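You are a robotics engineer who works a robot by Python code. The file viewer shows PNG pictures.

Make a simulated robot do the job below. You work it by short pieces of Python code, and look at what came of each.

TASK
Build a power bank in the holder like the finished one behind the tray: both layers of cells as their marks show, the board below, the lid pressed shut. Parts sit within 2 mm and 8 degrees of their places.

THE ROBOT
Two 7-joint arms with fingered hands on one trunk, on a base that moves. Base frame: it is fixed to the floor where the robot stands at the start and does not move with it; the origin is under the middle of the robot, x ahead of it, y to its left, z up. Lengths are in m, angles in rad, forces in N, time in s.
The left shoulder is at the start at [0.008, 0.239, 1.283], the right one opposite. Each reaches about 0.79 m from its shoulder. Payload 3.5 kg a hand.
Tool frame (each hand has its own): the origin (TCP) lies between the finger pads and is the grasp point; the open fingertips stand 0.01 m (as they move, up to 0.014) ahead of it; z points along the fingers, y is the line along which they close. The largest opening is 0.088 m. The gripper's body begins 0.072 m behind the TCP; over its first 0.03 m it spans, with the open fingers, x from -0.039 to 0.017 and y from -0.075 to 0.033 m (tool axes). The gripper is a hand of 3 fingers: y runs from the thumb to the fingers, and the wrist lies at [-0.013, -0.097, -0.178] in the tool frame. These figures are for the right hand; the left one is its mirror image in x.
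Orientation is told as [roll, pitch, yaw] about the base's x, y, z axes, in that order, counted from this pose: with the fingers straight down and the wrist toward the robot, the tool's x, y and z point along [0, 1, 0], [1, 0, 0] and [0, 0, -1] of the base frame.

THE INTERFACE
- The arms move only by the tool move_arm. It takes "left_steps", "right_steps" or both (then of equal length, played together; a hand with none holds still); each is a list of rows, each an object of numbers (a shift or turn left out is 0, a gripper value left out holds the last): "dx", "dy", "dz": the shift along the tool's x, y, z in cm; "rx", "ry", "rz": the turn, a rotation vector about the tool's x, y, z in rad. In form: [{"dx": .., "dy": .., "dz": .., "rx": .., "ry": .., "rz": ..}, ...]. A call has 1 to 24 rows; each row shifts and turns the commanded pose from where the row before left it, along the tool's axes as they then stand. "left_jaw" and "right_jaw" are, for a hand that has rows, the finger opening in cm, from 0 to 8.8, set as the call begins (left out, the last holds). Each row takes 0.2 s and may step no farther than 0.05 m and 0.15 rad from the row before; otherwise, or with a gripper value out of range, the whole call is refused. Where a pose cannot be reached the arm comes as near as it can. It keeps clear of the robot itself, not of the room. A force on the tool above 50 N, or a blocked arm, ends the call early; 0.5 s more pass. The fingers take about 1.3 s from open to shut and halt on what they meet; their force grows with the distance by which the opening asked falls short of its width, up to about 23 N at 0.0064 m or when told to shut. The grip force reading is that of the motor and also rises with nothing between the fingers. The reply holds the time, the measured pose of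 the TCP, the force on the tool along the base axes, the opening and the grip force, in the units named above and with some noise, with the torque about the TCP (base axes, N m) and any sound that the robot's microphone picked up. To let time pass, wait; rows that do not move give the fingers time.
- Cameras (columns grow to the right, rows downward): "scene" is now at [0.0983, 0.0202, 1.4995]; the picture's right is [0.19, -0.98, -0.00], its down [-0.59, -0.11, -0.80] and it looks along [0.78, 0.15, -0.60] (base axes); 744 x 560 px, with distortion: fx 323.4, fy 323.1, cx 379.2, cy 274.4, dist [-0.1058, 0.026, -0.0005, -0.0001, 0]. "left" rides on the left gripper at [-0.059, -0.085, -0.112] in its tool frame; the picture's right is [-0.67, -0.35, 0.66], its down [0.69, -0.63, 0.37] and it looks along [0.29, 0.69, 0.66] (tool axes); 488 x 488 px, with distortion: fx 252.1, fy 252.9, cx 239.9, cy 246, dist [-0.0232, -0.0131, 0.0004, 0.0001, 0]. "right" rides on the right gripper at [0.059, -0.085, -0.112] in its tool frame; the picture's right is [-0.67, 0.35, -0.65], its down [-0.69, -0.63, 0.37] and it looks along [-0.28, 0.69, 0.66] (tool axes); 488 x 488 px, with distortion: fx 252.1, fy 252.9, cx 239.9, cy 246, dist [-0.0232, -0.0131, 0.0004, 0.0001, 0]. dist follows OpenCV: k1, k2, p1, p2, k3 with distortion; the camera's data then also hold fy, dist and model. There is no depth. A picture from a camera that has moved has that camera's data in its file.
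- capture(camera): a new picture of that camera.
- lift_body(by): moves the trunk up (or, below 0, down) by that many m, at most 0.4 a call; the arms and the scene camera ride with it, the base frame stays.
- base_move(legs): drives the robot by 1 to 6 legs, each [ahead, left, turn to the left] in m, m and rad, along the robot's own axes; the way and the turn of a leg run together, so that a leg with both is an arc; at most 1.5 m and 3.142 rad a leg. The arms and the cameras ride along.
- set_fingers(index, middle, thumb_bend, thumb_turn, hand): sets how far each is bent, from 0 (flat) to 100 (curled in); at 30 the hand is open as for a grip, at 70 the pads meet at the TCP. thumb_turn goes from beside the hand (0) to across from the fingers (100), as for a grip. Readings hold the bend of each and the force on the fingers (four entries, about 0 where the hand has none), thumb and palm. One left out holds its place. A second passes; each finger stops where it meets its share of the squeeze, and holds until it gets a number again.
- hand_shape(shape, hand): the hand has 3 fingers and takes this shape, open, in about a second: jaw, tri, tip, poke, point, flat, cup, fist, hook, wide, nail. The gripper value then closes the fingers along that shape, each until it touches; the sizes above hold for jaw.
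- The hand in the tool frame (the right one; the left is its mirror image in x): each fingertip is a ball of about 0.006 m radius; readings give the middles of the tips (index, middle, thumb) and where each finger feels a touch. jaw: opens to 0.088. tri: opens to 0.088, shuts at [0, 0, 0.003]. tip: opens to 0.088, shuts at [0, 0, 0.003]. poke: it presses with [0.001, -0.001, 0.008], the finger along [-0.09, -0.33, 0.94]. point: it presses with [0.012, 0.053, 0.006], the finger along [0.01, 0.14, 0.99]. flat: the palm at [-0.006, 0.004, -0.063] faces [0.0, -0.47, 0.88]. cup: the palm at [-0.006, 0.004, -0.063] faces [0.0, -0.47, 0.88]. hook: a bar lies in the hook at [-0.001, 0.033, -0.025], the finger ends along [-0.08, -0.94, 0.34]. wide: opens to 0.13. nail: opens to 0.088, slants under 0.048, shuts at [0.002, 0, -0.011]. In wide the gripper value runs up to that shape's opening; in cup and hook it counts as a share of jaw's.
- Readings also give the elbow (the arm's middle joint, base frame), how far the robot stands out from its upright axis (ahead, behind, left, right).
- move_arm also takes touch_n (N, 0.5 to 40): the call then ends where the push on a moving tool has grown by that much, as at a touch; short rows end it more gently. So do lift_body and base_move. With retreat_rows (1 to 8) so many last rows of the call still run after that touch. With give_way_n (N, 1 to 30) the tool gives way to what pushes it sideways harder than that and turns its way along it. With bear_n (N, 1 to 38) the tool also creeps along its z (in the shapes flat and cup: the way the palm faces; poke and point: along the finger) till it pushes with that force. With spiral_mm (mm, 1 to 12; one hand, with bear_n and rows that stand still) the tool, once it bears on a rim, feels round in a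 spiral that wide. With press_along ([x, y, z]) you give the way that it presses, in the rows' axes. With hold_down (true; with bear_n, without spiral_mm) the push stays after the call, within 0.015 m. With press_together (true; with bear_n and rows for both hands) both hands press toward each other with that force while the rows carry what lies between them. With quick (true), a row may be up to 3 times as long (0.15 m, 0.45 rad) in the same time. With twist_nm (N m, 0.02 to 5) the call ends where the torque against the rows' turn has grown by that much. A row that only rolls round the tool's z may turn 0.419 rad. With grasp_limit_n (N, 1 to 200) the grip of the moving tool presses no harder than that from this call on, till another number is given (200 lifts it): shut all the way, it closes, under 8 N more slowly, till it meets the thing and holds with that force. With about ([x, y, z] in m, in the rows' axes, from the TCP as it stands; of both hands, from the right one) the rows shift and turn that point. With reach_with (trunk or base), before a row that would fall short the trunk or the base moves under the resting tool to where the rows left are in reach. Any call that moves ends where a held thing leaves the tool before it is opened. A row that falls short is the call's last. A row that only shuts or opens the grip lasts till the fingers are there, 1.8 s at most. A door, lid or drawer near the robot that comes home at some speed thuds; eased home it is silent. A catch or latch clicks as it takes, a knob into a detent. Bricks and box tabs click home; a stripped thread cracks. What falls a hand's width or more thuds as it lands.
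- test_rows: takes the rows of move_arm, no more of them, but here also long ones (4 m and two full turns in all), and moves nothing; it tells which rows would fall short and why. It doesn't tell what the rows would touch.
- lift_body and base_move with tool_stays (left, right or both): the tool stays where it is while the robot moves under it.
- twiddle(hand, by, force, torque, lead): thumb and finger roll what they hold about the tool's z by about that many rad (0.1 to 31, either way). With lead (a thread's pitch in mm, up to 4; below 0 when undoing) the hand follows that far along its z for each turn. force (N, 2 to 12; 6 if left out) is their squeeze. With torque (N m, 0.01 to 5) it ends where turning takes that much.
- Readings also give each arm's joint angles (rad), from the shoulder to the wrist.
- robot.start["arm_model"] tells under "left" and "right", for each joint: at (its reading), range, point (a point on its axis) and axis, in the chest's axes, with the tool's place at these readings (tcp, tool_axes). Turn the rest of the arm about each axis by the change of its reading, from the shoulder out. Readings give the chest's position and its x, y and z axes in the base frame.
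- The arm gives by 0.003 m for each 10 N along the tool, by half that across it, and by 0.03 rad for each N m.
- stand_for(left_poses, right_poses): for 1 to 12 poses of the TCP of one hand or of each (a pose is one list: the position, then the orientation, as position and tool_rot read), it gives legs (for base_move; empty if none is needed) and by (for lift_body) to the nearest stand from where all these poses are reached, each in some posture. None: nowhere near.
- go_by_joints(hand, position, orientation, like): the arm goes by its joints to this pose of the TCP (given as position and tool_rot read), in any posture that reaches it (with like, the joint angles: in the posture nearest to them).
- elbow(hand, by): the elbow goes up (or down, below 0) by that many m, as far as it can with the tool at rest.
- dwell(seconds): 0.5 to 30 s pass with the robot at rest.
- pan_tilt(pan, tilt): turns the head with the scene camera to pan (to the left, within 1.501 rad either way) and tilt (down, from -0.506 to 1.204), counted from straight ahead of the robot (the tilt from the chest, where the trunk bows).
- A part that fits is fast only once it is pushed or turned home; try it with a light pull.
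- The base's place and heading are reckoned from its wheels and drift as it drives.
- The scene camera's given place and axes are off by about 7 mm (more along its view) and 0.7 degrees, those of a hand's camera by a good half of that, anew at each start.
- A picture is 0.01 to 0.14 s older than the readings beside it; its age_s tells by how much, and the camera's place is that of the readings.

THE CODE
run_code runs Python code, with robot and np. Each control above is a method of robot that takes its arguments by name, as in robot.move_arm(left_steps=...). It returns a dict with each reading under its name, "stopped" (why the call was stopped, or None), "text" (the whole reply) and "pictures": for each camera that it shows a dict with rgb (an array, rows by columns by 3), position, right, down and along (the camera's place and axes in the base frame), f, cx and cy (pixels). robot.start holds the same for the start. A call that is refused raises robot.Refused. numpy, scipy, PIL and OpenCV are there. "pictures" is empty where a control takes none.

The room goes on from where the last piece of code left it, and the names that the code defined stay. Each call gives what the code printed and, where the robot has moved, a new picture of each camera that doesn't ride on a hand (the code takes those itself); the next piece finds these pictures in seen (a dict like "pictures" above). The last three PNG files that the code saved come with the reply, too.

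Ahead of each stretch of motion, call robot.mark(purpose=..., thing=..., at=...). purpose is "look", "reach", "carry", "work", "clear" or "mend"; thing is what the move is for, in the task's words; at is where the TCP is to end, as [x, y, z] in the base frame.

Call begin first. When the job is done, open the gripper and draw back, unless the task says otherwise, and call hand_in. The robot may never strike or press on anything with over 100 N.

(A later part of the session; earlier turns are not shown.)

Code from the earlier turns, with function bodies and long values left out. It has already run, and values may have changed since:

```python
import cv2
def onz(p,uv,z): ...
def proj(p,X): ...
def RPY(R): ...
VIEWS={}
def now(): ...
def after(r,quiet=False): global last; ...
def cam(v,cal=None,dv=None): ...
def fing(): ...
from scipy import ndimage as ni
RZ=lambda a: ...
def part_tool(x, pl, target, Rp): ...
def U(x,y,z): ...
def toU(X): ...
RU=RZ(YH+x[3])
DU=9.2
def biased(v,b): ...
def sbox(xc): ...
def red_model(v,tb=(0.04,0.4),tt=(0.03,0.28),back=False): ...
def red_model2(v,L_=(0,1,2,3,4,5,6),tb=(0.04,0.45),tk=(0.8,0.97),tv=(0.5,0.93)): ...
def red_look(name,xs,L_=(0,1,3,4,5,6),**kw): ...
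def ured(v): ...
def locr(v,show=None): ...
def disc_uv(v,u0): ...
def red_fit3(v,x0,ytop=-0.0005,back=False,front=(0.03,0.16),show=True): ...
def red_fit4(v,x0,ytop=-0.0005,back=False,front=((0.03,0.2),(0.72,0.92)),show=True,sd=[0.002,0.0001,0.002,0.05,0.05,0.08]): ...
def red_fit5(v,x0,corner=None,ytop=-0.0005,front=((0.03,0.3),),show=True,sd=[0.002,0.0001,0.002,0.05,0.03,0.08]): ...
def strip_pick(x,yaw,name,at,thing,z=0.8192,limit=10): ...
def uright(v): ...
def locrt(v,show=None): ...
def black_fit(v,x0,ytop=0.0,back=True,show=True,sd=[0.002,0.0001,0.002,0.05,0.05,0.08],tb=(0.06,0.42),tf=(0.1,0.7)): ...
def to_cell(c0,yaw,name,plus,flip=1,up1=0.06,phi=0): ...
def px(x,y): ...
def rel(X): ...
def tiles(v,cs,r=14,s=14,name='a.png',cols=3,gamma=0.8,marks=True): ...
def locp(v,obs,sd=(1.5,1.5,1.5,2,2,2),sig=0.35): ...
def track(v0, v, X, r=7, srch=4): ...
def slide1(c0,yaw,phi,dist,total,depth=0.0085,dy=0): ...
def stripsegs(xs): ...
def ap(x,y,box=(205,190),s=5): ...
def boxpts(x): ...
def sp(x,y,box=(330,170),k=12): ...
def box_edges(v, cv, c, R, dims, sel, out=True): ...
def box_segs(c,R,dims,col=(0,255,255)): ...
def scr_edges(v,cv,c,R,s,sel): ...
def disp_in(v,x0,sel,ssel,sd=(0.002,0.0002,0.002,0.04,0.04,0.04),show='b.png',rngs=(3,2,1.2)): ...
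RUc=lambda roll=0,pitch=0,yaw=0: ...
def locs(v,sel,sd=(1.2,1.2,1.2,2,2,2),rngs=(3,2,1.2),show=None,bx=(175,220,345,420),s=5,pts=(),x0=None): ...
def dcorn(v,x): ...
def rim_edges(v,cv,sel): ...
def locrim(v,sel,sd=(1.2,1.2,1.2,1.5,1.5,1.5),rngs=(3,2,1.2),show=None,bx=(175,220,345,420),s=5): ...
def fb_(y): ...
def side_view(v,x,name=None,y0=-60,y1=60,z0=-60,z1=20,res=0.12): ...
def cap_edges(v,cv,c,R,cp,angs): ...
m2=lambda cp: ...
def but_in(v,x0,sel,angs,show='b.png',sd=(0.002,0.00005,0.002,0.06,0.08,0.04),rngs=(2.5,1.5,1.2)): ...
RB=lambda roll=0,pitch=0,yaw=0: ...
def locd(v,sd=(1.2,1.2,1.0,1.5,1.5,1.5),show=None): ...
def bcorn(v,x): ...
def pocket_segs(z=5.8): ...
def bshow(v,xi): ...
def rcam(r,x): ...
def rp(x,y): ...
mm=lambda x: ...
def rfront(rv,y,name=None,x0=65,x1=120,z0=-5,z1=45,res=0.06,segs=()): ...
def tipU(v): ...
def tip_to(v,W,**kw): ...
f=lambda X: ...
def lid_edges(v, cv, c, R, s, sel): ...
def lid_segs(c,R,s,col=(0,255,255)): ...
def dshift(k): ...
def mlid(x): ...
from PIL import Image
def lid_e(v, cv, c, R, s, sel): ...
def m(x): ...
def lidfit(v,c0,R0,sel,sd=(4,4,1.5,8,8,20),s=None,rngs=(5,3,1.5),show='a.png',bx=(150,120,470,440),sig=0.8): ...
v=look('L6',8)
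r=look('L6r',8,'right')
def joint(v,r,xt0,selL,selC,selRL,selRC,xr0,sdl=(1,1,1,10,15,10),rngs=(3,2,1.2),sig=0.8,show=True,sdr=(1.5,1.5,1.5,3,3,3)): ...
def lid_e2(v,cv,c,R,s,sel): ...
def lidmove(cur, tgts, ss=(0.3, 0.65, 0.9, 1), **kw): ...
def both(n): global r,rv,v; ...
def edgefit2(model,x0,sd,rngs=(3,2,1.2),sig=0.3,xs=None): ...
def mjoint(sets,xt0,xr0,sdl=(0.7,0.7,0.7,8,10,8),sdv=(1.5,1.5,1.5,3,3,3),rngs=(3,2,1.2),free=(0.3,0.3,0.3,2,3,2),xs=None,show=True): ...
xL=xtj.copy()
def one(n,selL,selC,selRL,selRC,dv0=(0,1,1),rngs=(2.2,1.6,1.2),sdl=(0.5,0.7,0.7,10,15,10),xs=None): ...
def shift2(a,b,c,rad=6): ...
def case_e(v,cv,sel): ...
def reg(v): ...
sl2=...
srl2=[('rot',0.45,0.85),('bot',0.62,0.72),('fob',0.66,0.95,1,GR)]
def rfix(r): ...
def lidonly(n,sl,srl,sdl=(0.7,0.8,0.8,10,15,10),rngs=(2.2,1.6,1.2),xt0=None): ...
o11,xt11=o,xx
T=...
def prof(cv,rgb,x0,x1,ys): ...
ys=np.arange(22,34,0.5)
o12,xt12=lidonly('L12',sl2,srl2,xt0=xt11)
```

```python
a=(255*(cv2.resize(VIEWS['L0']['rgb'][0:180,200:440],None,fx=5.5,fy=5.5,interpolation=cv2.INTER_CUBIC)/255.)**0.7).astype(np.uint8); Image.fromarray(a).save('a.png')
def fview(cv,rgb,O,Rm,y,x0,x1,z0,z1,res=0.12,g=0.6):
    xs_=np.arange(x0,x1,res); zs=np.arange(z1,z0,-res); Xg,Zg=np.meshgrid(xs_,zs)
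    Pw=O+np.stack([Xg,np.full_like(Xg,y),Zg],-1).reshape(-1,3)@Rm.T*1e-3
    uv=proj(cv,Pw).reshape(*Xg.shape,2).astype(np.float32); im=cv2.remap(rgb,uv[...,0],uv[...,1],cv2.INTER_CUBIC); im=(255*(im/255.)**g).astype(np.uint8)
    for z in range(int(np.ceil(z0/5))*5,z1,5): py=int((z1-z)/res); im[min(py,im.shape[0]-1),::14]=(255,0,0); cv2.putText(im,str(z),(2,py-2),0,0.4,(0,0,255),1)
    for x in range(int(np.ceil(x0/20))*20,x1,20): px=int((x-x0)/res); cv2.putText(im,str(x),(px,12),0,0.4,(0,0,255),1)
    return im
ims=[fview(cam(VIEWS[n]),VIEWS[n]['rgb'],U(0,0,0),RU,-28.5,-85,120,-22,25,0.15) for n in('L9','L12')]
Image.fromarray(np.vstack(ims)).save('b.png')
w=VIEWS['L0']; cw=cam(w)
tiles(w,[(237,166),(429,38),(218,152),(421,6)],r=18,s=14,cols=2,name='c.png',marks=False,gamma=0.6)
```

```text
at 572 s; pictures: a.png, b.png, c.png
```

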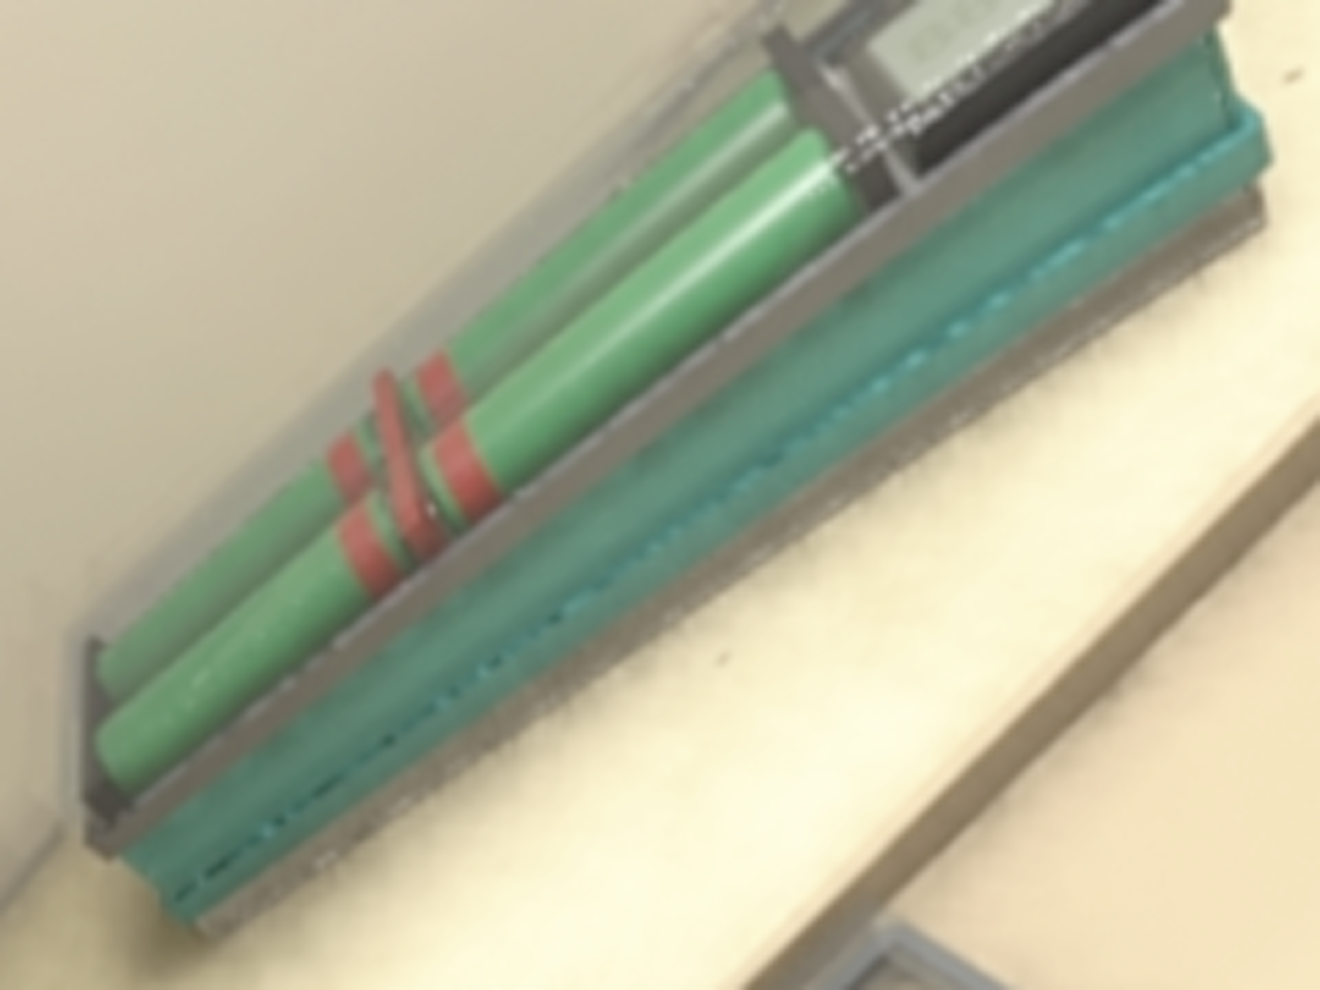

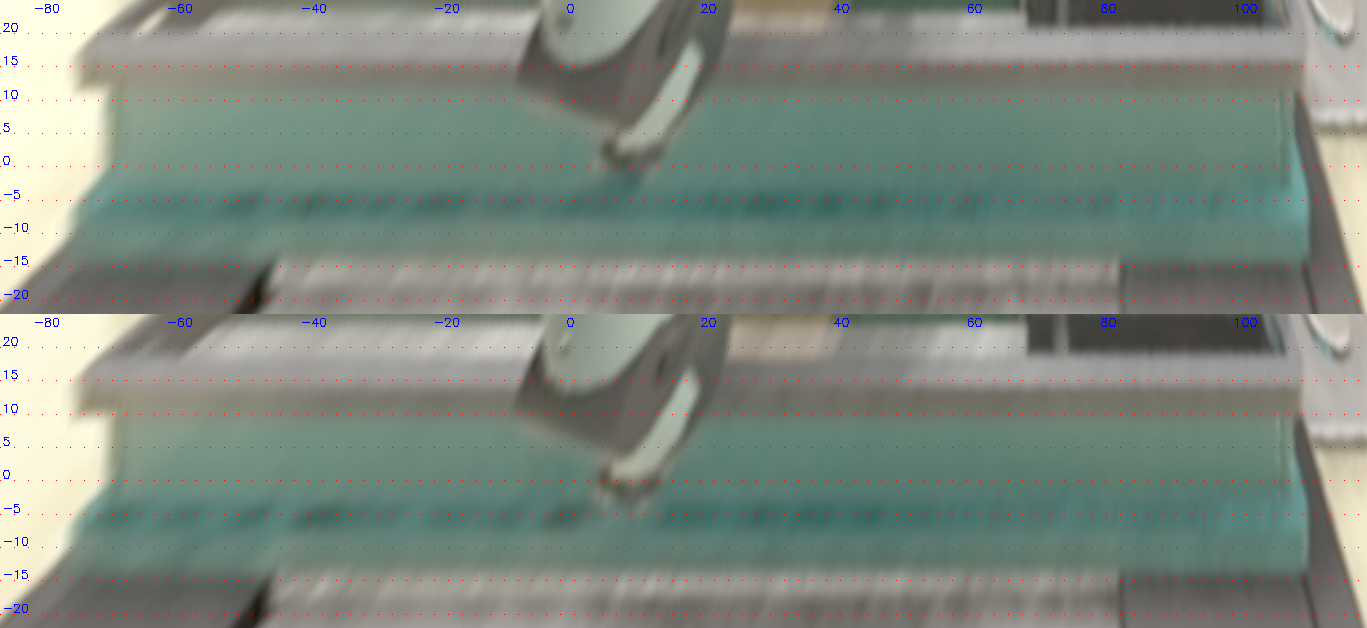

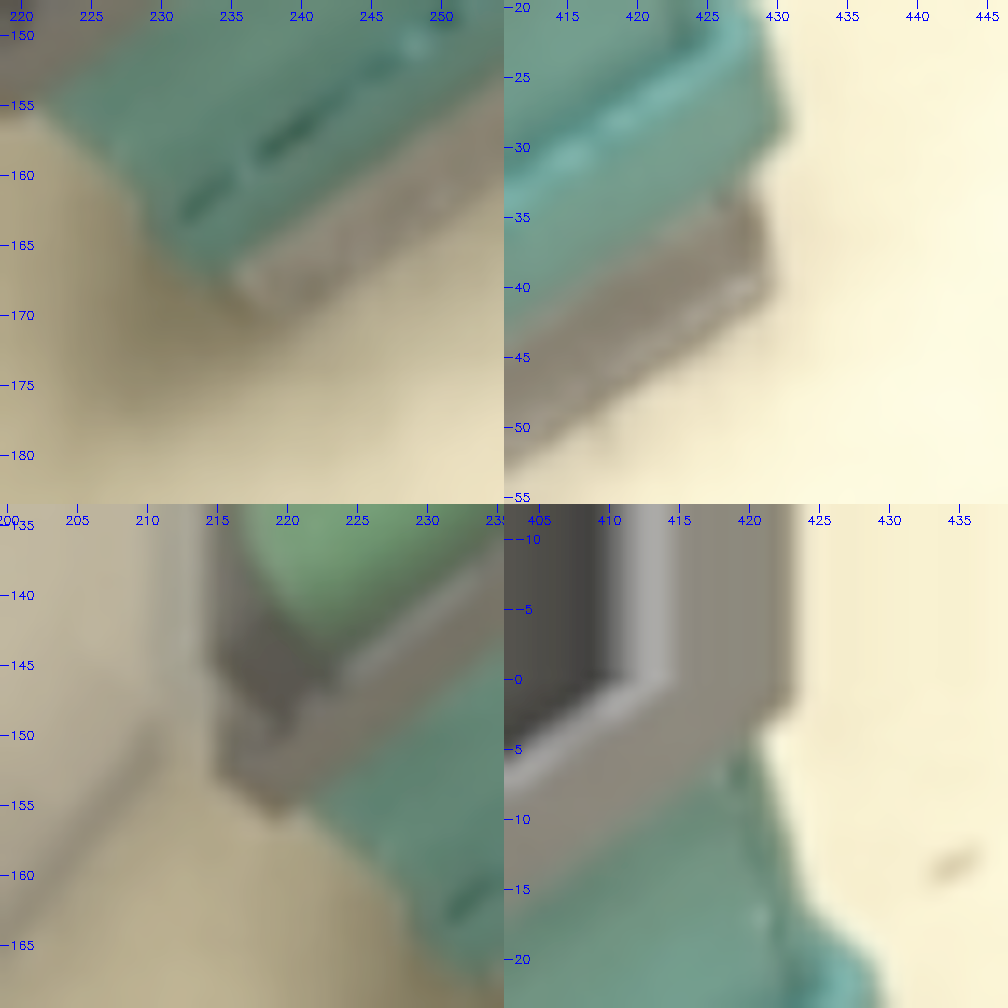

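```python
for zb in(0.7965,0.798,0.7995):
    A=np.array(onz(cw,np.array([238.3,170.7]),zb)).reshape(3); B=np.array(onz(cw,np.array([429.7,40.5]),zb)).reshape(3)
    d=B-A; Lb=np.linalg.norm(d); yb_=np.arctan2(d[1],d[0]); print(zb,A,B,Lb,yb_)
zb=0.7975
A=np.array(onz(cw,np.array([238.3,170.7]),zb)).reshape(3); B=np.array(onz(cw,np.array([429.7,40.5]),zb)).reshape(3); d=B-A; yb_=np.arctan2(d[1],d[0]); print(np.linalg.norm(d))
im=fview(cw,w['rgb'],A,RZ(yb_),-2.3,-10,195,-5,50,0.15); 
im2=fview(rfix(r),r['rgb'],U(0,0,0),RU,-28.5,-85,120,-22,25,0.15)
Image.fromarray(np.vstack([im[:,:im2.shape[1]],im2[:,:im.shape[1]]])).save('a.png')
def zprof(cv,rgb,O,Rm,y,x0,x1,zs):
    X=np.array([[O+Rm@np.array([x,y,z])*1e-3 for x in np.linspace(x0,x1,40)] for z in zs]).reshape(-1,3); uv=proj(cv,X)
    P=np.stack([ni.map_coordinates(rgb[...,k].astype(float),uv[:,::-1].T,order=3) for k in range(3)],-1).reshape(len(zs),40,3).mean(1)
    g=np.gradient(P[:,1]-P[:,0],zs); return round(zs[np.argmax(g)],2),round(zs[np.argmin(g)],2)
for x0,x1 in((20,50),(70,100),(130,170)): print('ref',zprof(cw,w['rgb'],A,RZ(yb_),-2.3,x0,x1,np.arange(2,34,0.1)))
for x0,x1 in((-45,-15),(25,55),(55,80)): print('ours',zprof(cam(v),v['rgb'],U(0,0,0),RU,-28.5,x0,x1,np.arange(-18,12,0.1)))
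print('ours r',zprof(rfix(r),r['rgb'],U(0,0,0),RU,-28.5,55,80,np.arange(-18,12,0.1)))
```

```text
0.7965 [-0.0389  1.2051  0.7965] [0.1291 1.1213 0.7965] 0.1876865225011889 -0.462400784327574
0.798 [-0.0387  1.2027  0.798 ] [0.1276 1.1197 0.798 ] 0.18585606549258427 -0.46240078432757314
0.7995 [-0.0385  1.2003  0.7995] [0.1262 1.1182 0.7995] 0.18402560848397992 -0.4624007843275742
0.18646621782878592
ref (np.float64(8.1), np.float64(29.4))
ref (np.float64(8.3), np.float64(29.5))
ref (np.float64(8.6), np.float64(29.7))
ours (np.float64(-13.3), np.float64(9.3))
ours (np.float64(-13.2), np.float64(9.4))
ours (np.float64(-13.2), np.float64(9.4))
ours r (np.float64(-13.2), np.float64(9.0))
at 572 s; pictures: a.png
```

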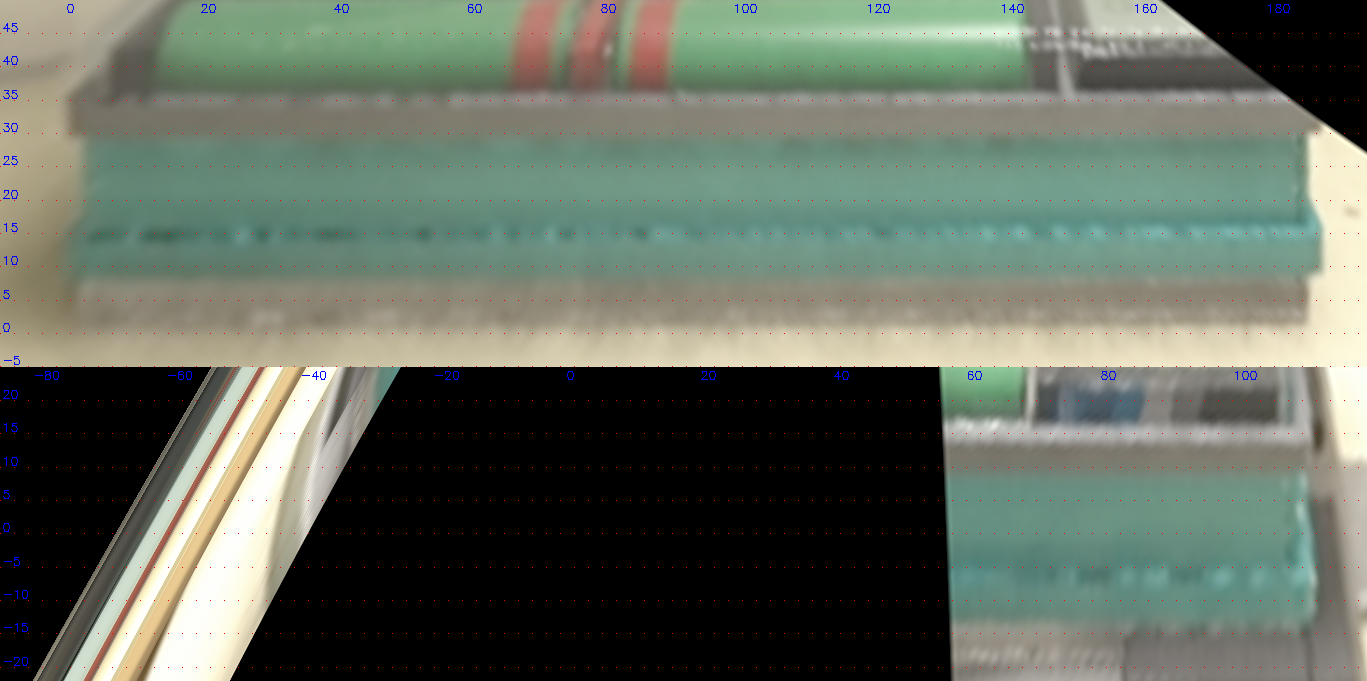

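```python
robot.mark(purpose='work',thing='lid',at=(now()[0]-[0,0,0.001]).tolist())
after(robot.move_arm(left_steps=[dict(dy=-0.05,dx=-0.02),dict(dy=-0.04,dx=-0.02)]+[dict(dx=0)]*4,left_jaw=0,grasp_limit_n=22,bear_n=14)); fing()
both('L13')
o13,xt13=lidonly('L13',sl2,srl2,xt0=xt12)
for x0,x1 in((-45,-15),(25,55),(55,80)): print('ours',zprof(cam(v),v['rgb'],U(0,0,0),RU,-28.5,x0,x1,np.arange(-18,12,0.1)))
print('ours r',zprof(rfix(r),r['rgb'],U(0,0,0),RU,-28.5,55,80,np.arange(-18,12,0.1)))
```

```text
t 573.0 stop: None p [0.3905 0.6437 0.853 ] rpy [ 0.0027 -0.0069  1.4851] F [0.2, -1.4, 14.3] M [0.11, 0.03, 0.01] w 0.0427 g 22.3 elb [0.111, 0.526, 0.9056]
   > left_mean force: [1.05, -0.55, 12.87]
   > left_touch: [[-0.0046, 0.0257, 0.0033], [0.0095, 0.0251, 0.0054], [-0.0001, -0.0283, 0.0017]]
tips [[-0.005, 0.0266, 0.003], [0.009, 0.0277, 0.002], [-0.0002, -0.0309, 0.0031]] ff [13.5, 11.0, 0.0, 0.0, 21.9, 0.0] q [0.504, 0.037, -0.525, 1.829, 0.548, -2.485, 2.1]
kin lid [16.16  0.45  7.46] roll 0.0067 pitch -0.0064 yaw -0.0075 cmd-now [ 2.36 -0.89 -5.28]
dv [1.11 0.43 0.29] [-1.1  0.3 -1.9] [[0.0, -0.1], [-0.1, -0.0], [0.1, -0.0], [0.0, 0.0], [-0.1, 0.0], [0.1, 0.0], [0.0, 0.0]]
L13 xt [-0.79 -2.07 12.28] [ 0.0103  0.0072 -0.0096] lid U [17.47  0.19  8.96] roll -0.0045 pitch -0.0100 yaw 0.0050
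  inner foot FL,FR,BR,BL [[-75.4, -26.9, 10.0], [110.6, -25.9, 8.1], [110.3, 27.3, 7.9], [-75.7, 26.3, 9.8]]
  res fob:0.32(2) fob:-0.08(23) fob:0.02(99) rot:-0.13(38) lot:0.03(40) bot:0.16(37) rot:0.19(10) bot:-0.23(14) fob:-0.01(47)
ours (np.float64(-13.2), np.float64(9.3))
ours (np.float64(-13.1), np.float64(9.3))
ours (np.float64(-13.0), np.float64(9.4))
ours r (np.float64(-13.1), np.float64(9.0))
at 573 s; pictures: scene, a.png, b.png
```

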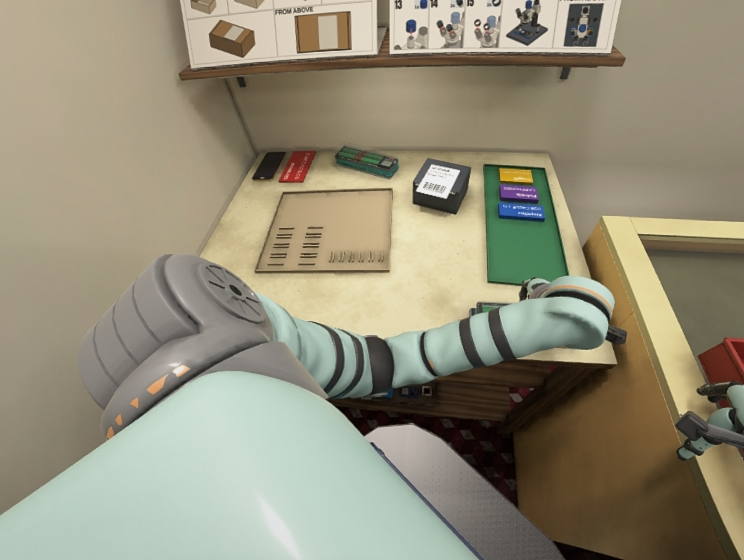

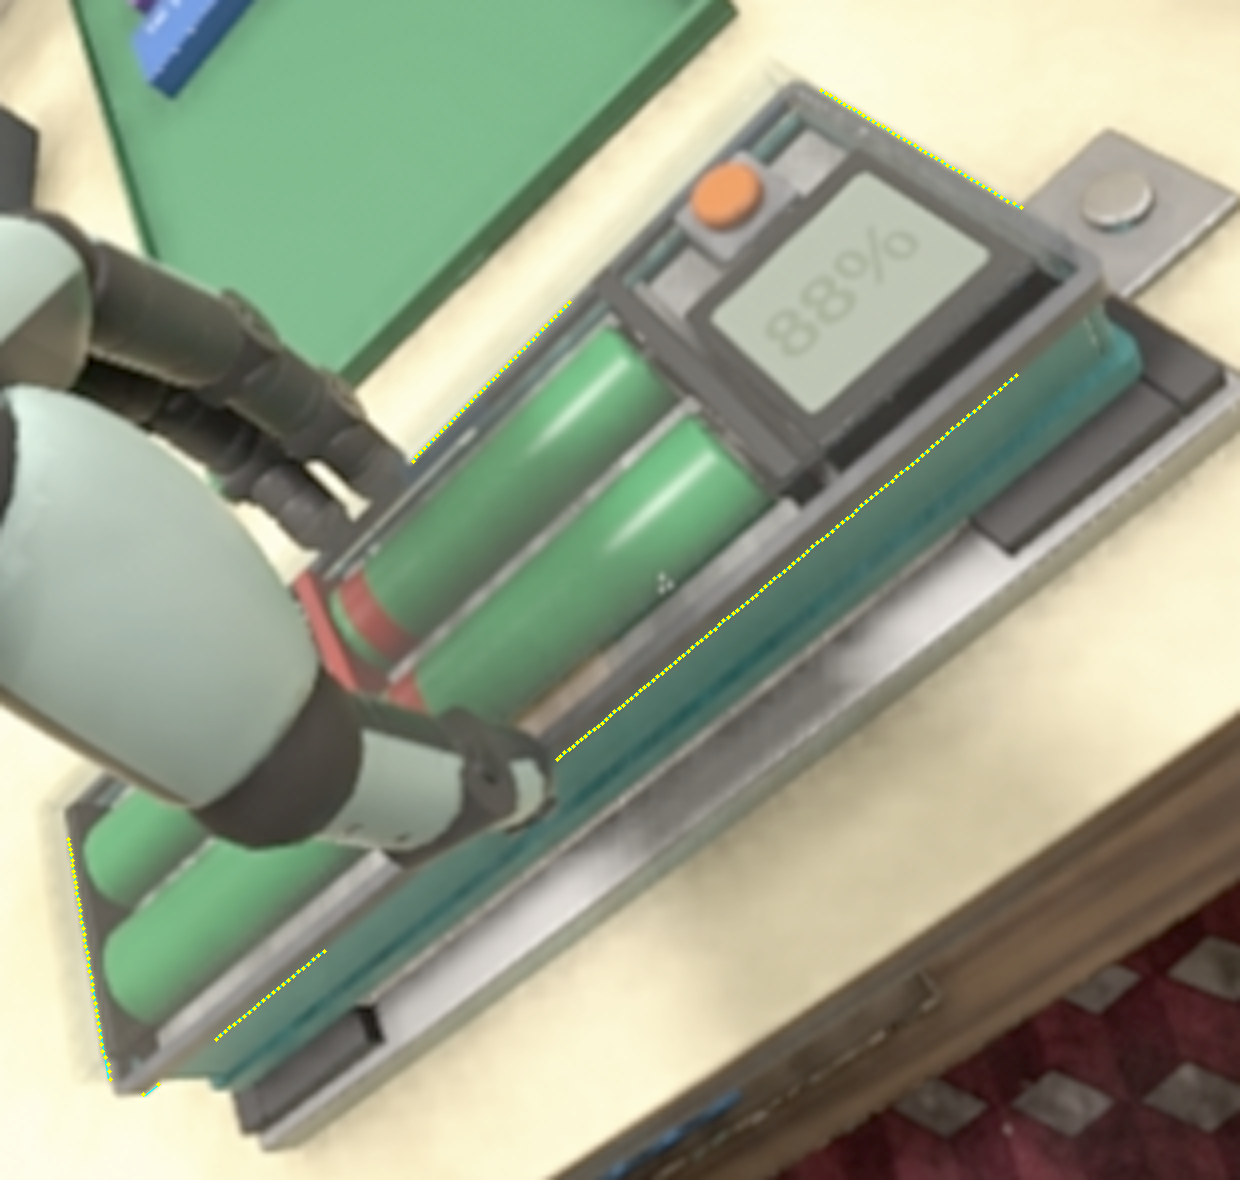

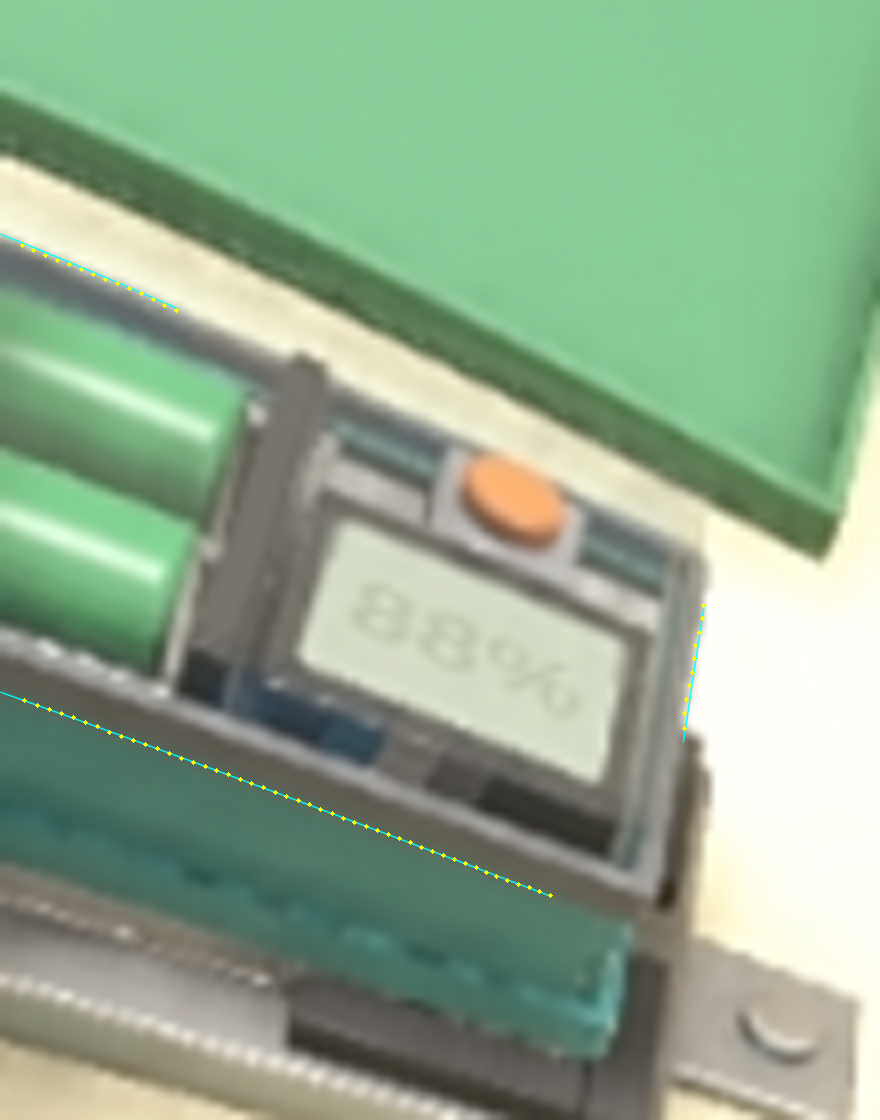

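```python
def zp(cv,rgb,O,Rm,y,x0,x1,zs):
    X=np.array([[O+Rm@np.array([x,y,z])*1e-3 for x in np.linspace(x0,x1,60)] for z in zs]).reshape(-1,3); uv=proj(cv,X)
    return np.stack([ni.map_coordinates(rgb[...,k].astype(float),uv[:,::-1].T,order=3) for k in range(3)],-1).reshape(len(zs),60,3).mean(1)
zs=np.arange(-5,40,0.05)
cur=[('ref150-170',zp(cw,w['rgb'],A,RZ(yb_),-2.3,152,168,zs+8.6)),('ref100-135',zp(cw,w['rgb'],A,RZ(yb_),-2.3,100,135,zs+8.45)),
     ('oursR75-100',zp(rfix(r),r['rgb'],U(0,0,0),RU,-28.5,76,102,zs-13.15)),('oursR56-66',zp(rfix(r),r['rgb'],U(0,0,0),RU,-28.5,56,66,zs-13.15)),
     ('oursL75-100',zp(cam(v),v['rgb'],U(0,0,0),RU,-28.5,76,102,zs-13.1))]
H_=200; im=np.full((H_*len(cur),len(zs)+500,3),255,np.uint8)
for i,(n,P) in enumerate(cur):
    xs_=(np.arange(len(zs))*1.5).astype(int)+20
    for z in range(-5,40): cv2.line(im,(int((z+5)/0.05*1.5)+20,i*H_),(int((z+5)/0.05*1.5)+20,i*H_+H_),(200,200,200) if z%5 else (120,120,120),1); 
    for z in range(-5,40,5): cv2.putText(im,str(z),(int((z+5)/0.05*1.5)+22,i*H_+30),0,0.45,(0,0,0),1)
    for k,col in enumerate([(255,0,0),(0,160,0),(0,0,255)]): cv2.polylines(im,[np.c_[xs_,(i*H_+H_-5-np.clip(P[:,k]*1.1,0,190)).astype(int)].astype(np.int32)],False,col,1,cv2.LINE_AA)
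    cv2.putText(im,n,(30,i*H_+14),0,0.5,(0,0,0),1)
Image.fromarray(im).save('a.png')
print(toU(cam(v)['position']),toU(rfix(r)['position']),RZ(yb_).T@(cw['position']-A))
```

```text
[ 74.127  -88.7583 135.004 ] [  89.9255 -217.8218  202.2944] [ 0.127  -0.2099  0.1528]
at 573 s; pictures: a.png
```

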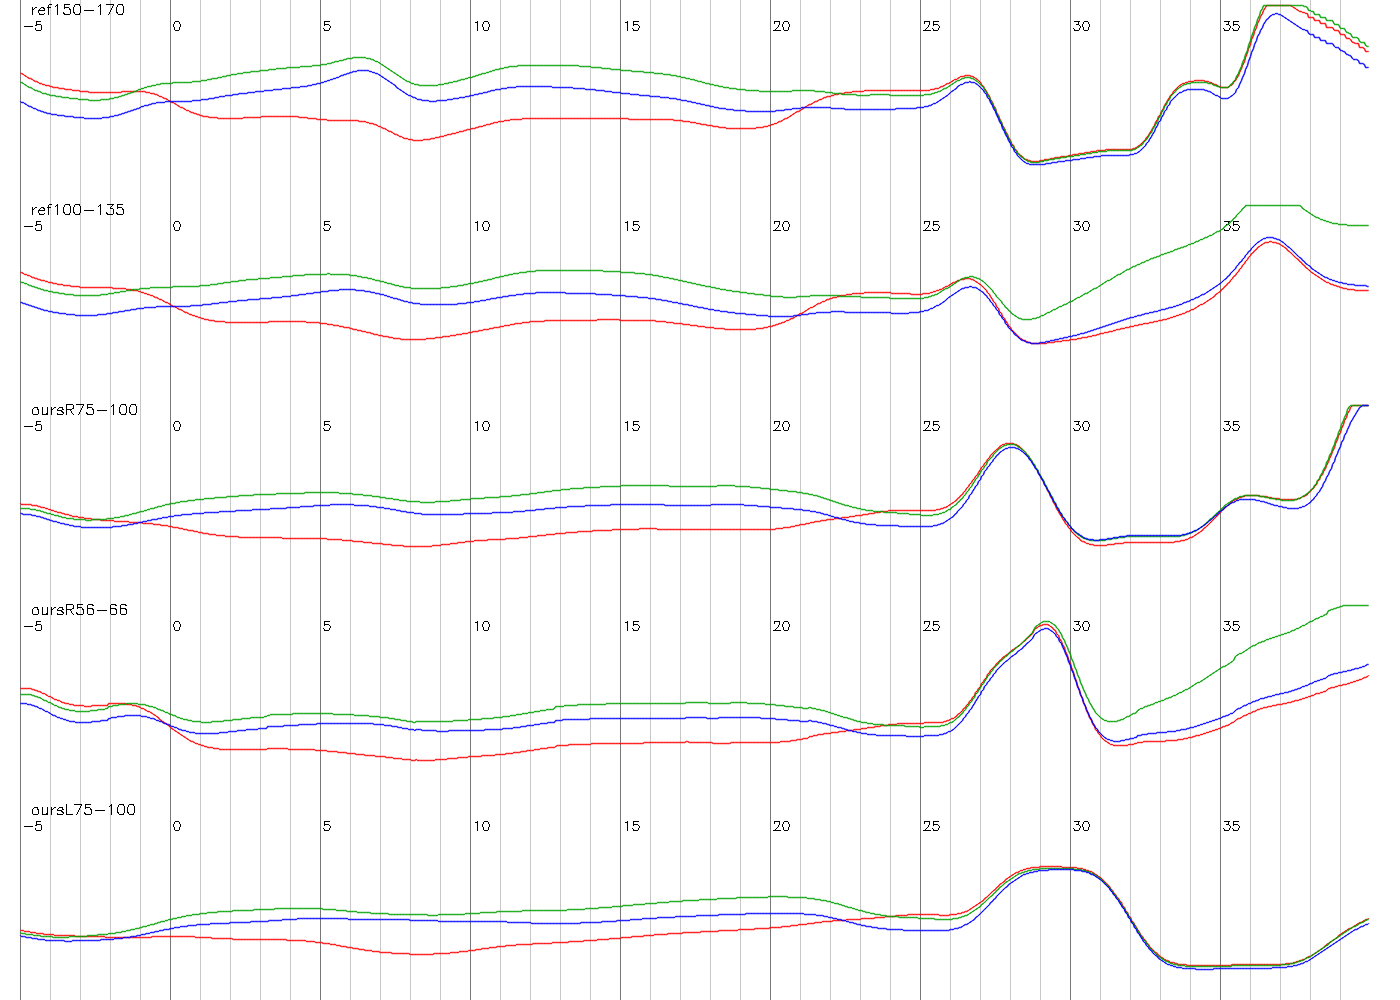

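```python
def tview(cv,rgb,z,x0,x1,y0,y1,rx=0.15,ry=0.08,g=0.6,swap=False):
    xs_=np.arange(x0,x1,rx); ys_=np.arange(y1,y0,-ry); Xg,Yg=np.meshgrid(xs_,ys_)
    Pw=U(0,0,0)+np.stack([Xg,Yg,np.full_like(Xg,z)],-1).reshape(-1,3)@RU.T*1e-3
    uv=proj(cv,Pw).reshape(*Xg.shape,2).astype(np.float32); im=cv2.remap(rgb,uv[...,0],uv[...,1],cv2.INTER_CUBIC); im=(255*(im/255.)**g).astype(np.uint8)
    for y in range(int(np.ceil(y0/5))*5,y1,5): py=int((y1-y)/ry); im[min(py,im.shape[0]-1),::25]=(255,0,0); cv2.putText(im,str(y),(2,py-2),0,0.4,(0,0,255),1)
    st=20 if rx>0.1 else 5
    for x in range(int(np.ceil(x0/st))*st,x1,st): px=int((x-x0)/rx); im[::25,min(px,im.shape[1]-1)]=(255,0,0); cv2.putText(im,str(x),(px,12),0,0.4,(0,0,255),1)
    return im
ns=('L8','L9','L10','L11','L12','L13')
Image.fromarray(np.vstack([tview(cam(VIEWS[n]),VIEWS[n]['rgb'],DU,-90,120,21,37) for n in ns])).save('a.png')
Image.fromarray(np.hstack([tview(cam(VIEWS[n]),VIEWS[n]['rgb'],DU,102,118,-33,37,0.07,0.07) for n in ns])).save('b.png')
Image.fromarray(np.hstack([tview(cam(VIEWS[n]),VIEWS[n]['rgb'],DU,-90,-66,-33,37,0.1,0.07) for n in ns])).save('c.png')
```

```text
at 573 s; pictures: a.png, b.png, c.png
```

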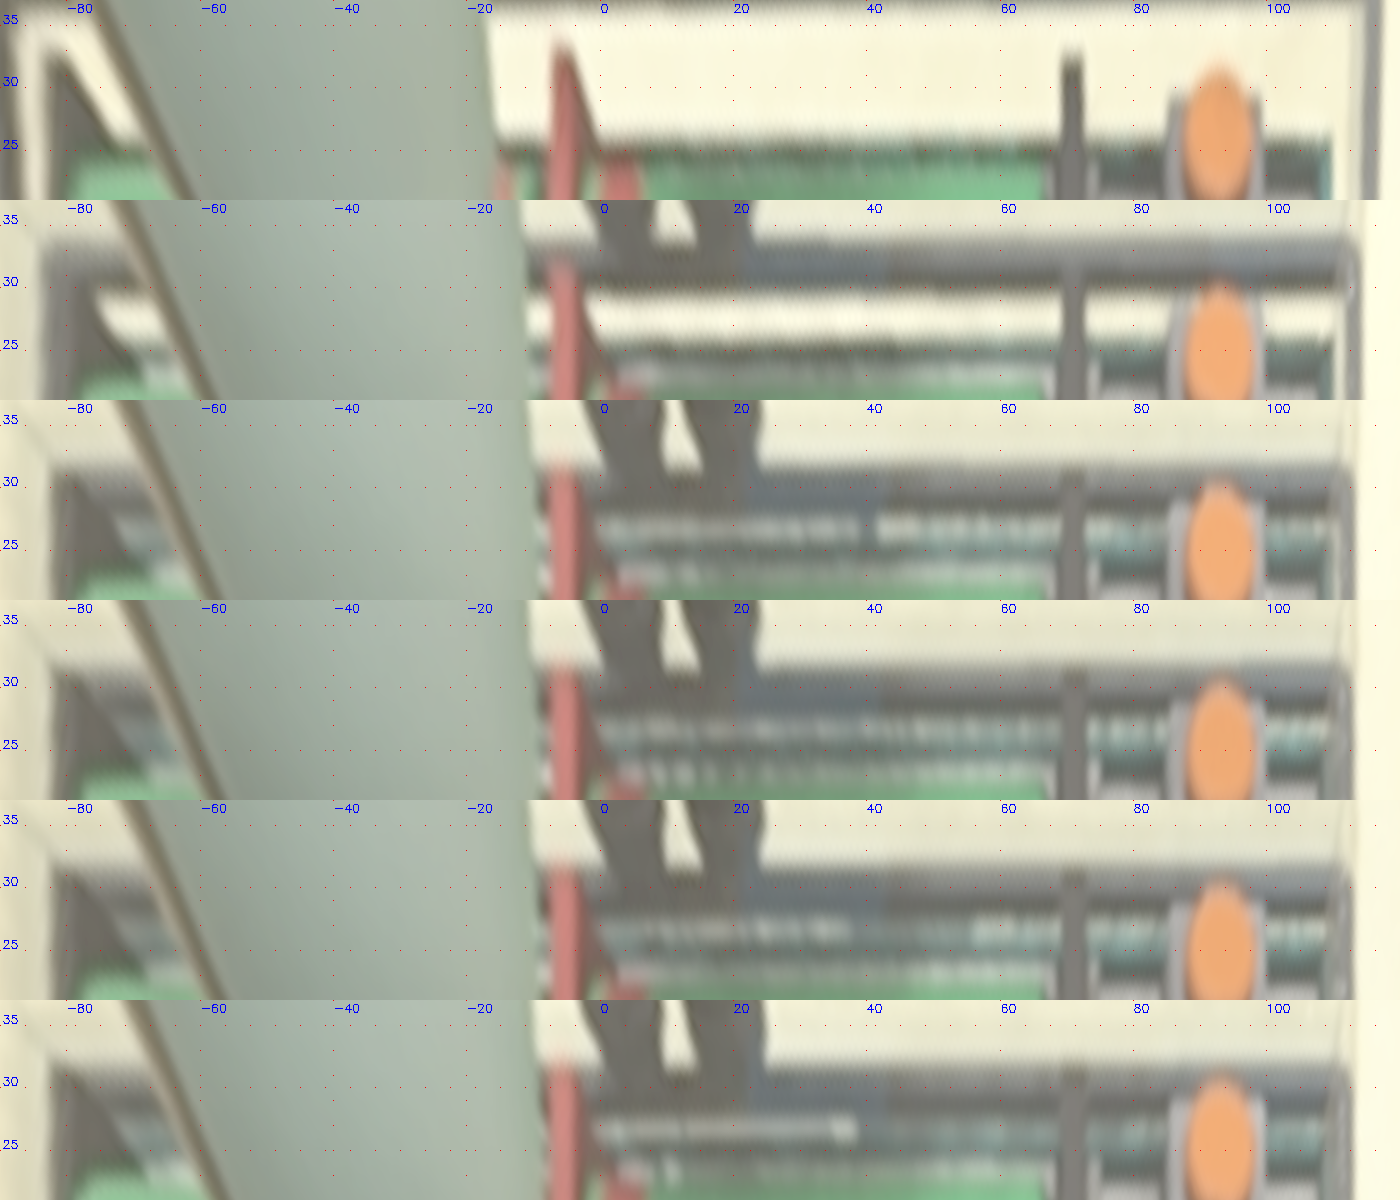

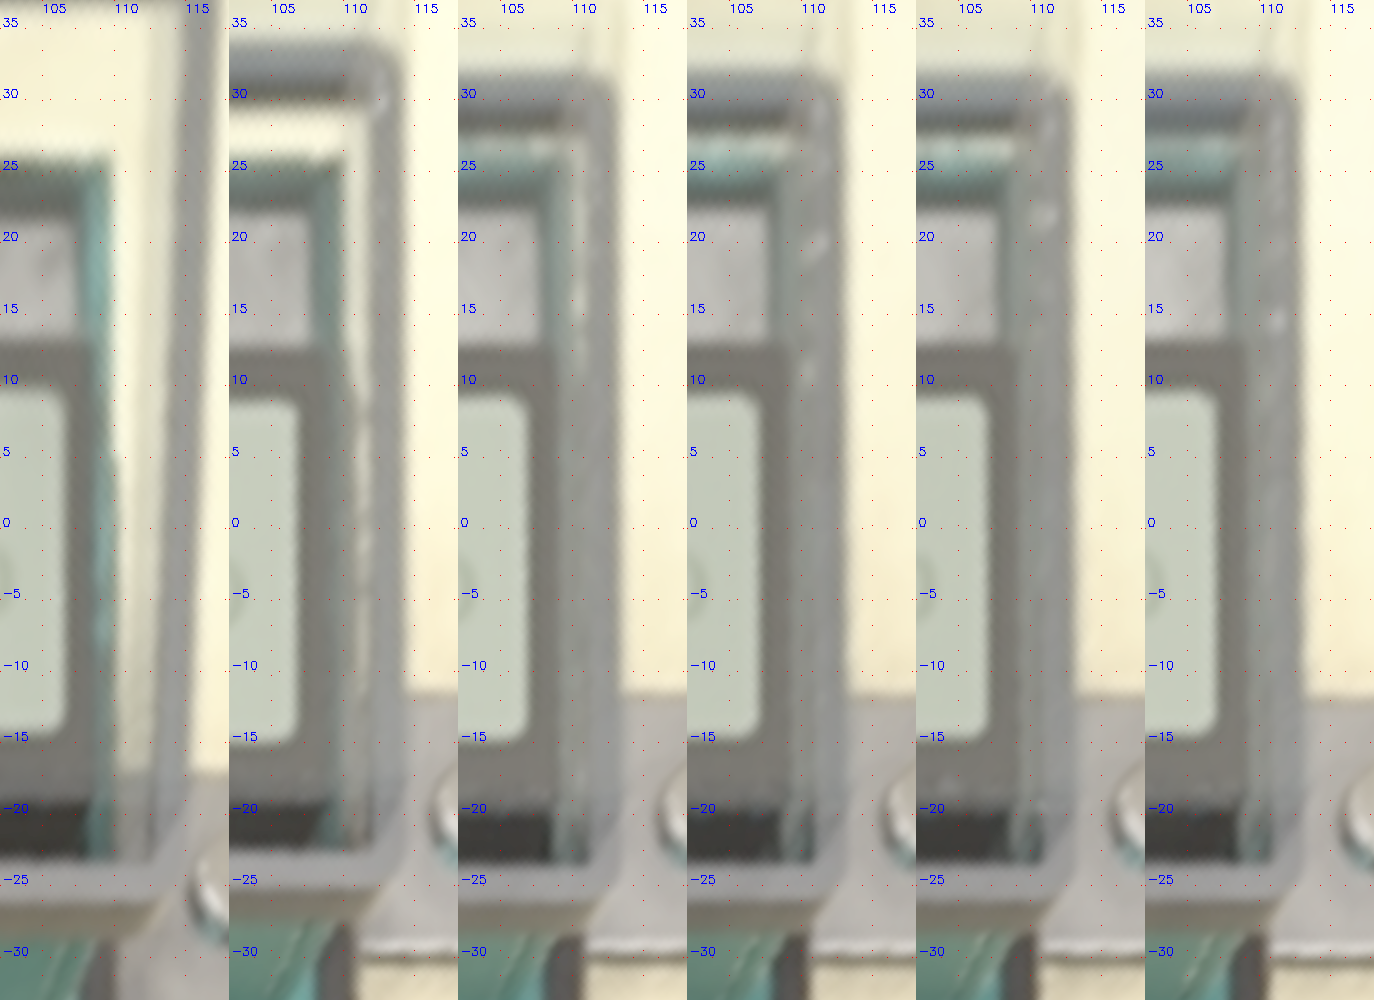

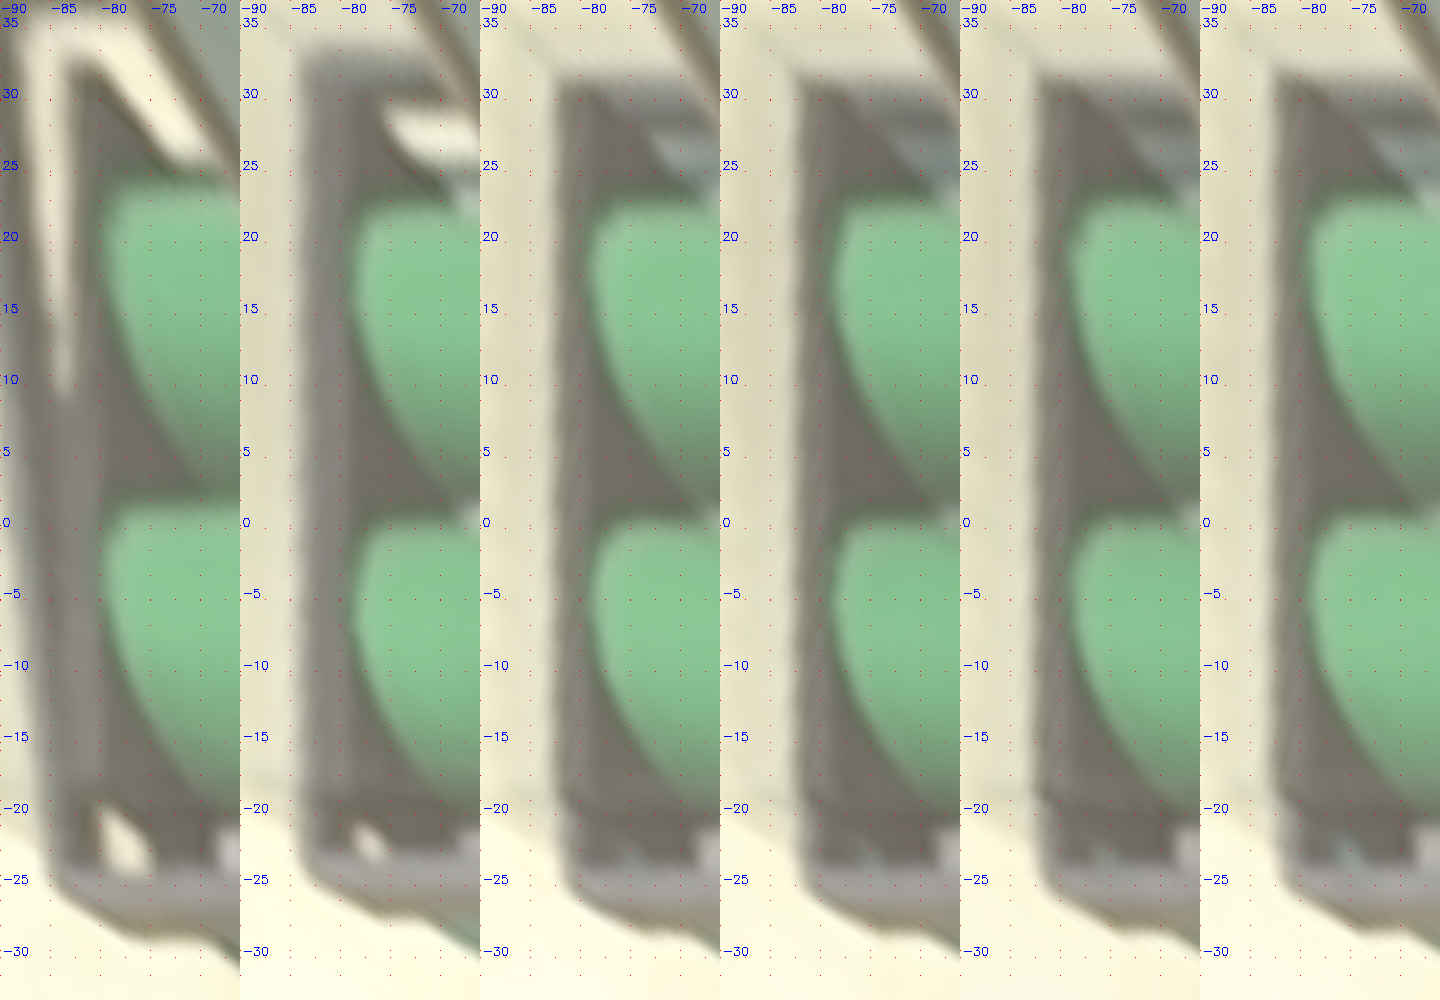

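```python
zs=np.arange(-25,15,0.05); cur=[]
for n in('M12','M13','M14','N0','L13'):
    w_=VIEWS[n]; c_=cam(w_)
    P=zp(c_,w_['rgb'],U(0,0,0),RU,-28.5,30,70,zs); P2=zp(c_,w_['rgb'],U(0,0,0),RU,-28.5,86,100,zs); P3=zp(c_,w_['rgb'],U(0,0,0),RU,-28.5,-40,-15,zs)
    e=lambda P:round(zs[np.argmax(np.gradient(P[:,1]-P[:,0])*(zs<-8))],2)
    zs2=np.arange(-50,-15,0.05); Q=zp(c_,w_['rgb'],U(0,0,0),RU,-28.5,86,100,zs2).mean(1)
    print(n,toU(c_['position']).round(1),'flange bottom',e(P3),e(P),e(P2),'block foot',round(zs2[np.argmax(-np.gradient(Q)*(zs2>-42))],2))
    cur.append(fview(c_,w_['rgb'],U(0,0,0),RU,-28.5,-85,120,-40,12,0.2))
Image.fromarray(np.vstack(cur)).save('a.png')
```

```text
M12 [ 72.  -89.8 122.7] flange bottom -12.05 -12.45 -13.3 block foot -35.9
M13 [ 72.  -90.  120.3] flange bottom -13.45 -13.7 -14.2 block foot -35.65
M14 [ 72.3 -89.5 122.2] flange bottom -13.25 -12.9 -13.15 block foot -35.95
N0 [ 71.1 -89.4 151.8] flange bottom -9.55 -12.35 -12.45 block foot -38.5
L13 [ 74.1 -88.8 135. ] flange bottom -13.3 -13.1 -13.65 block foot -36.25
at 573 s; pictures: a.png
```

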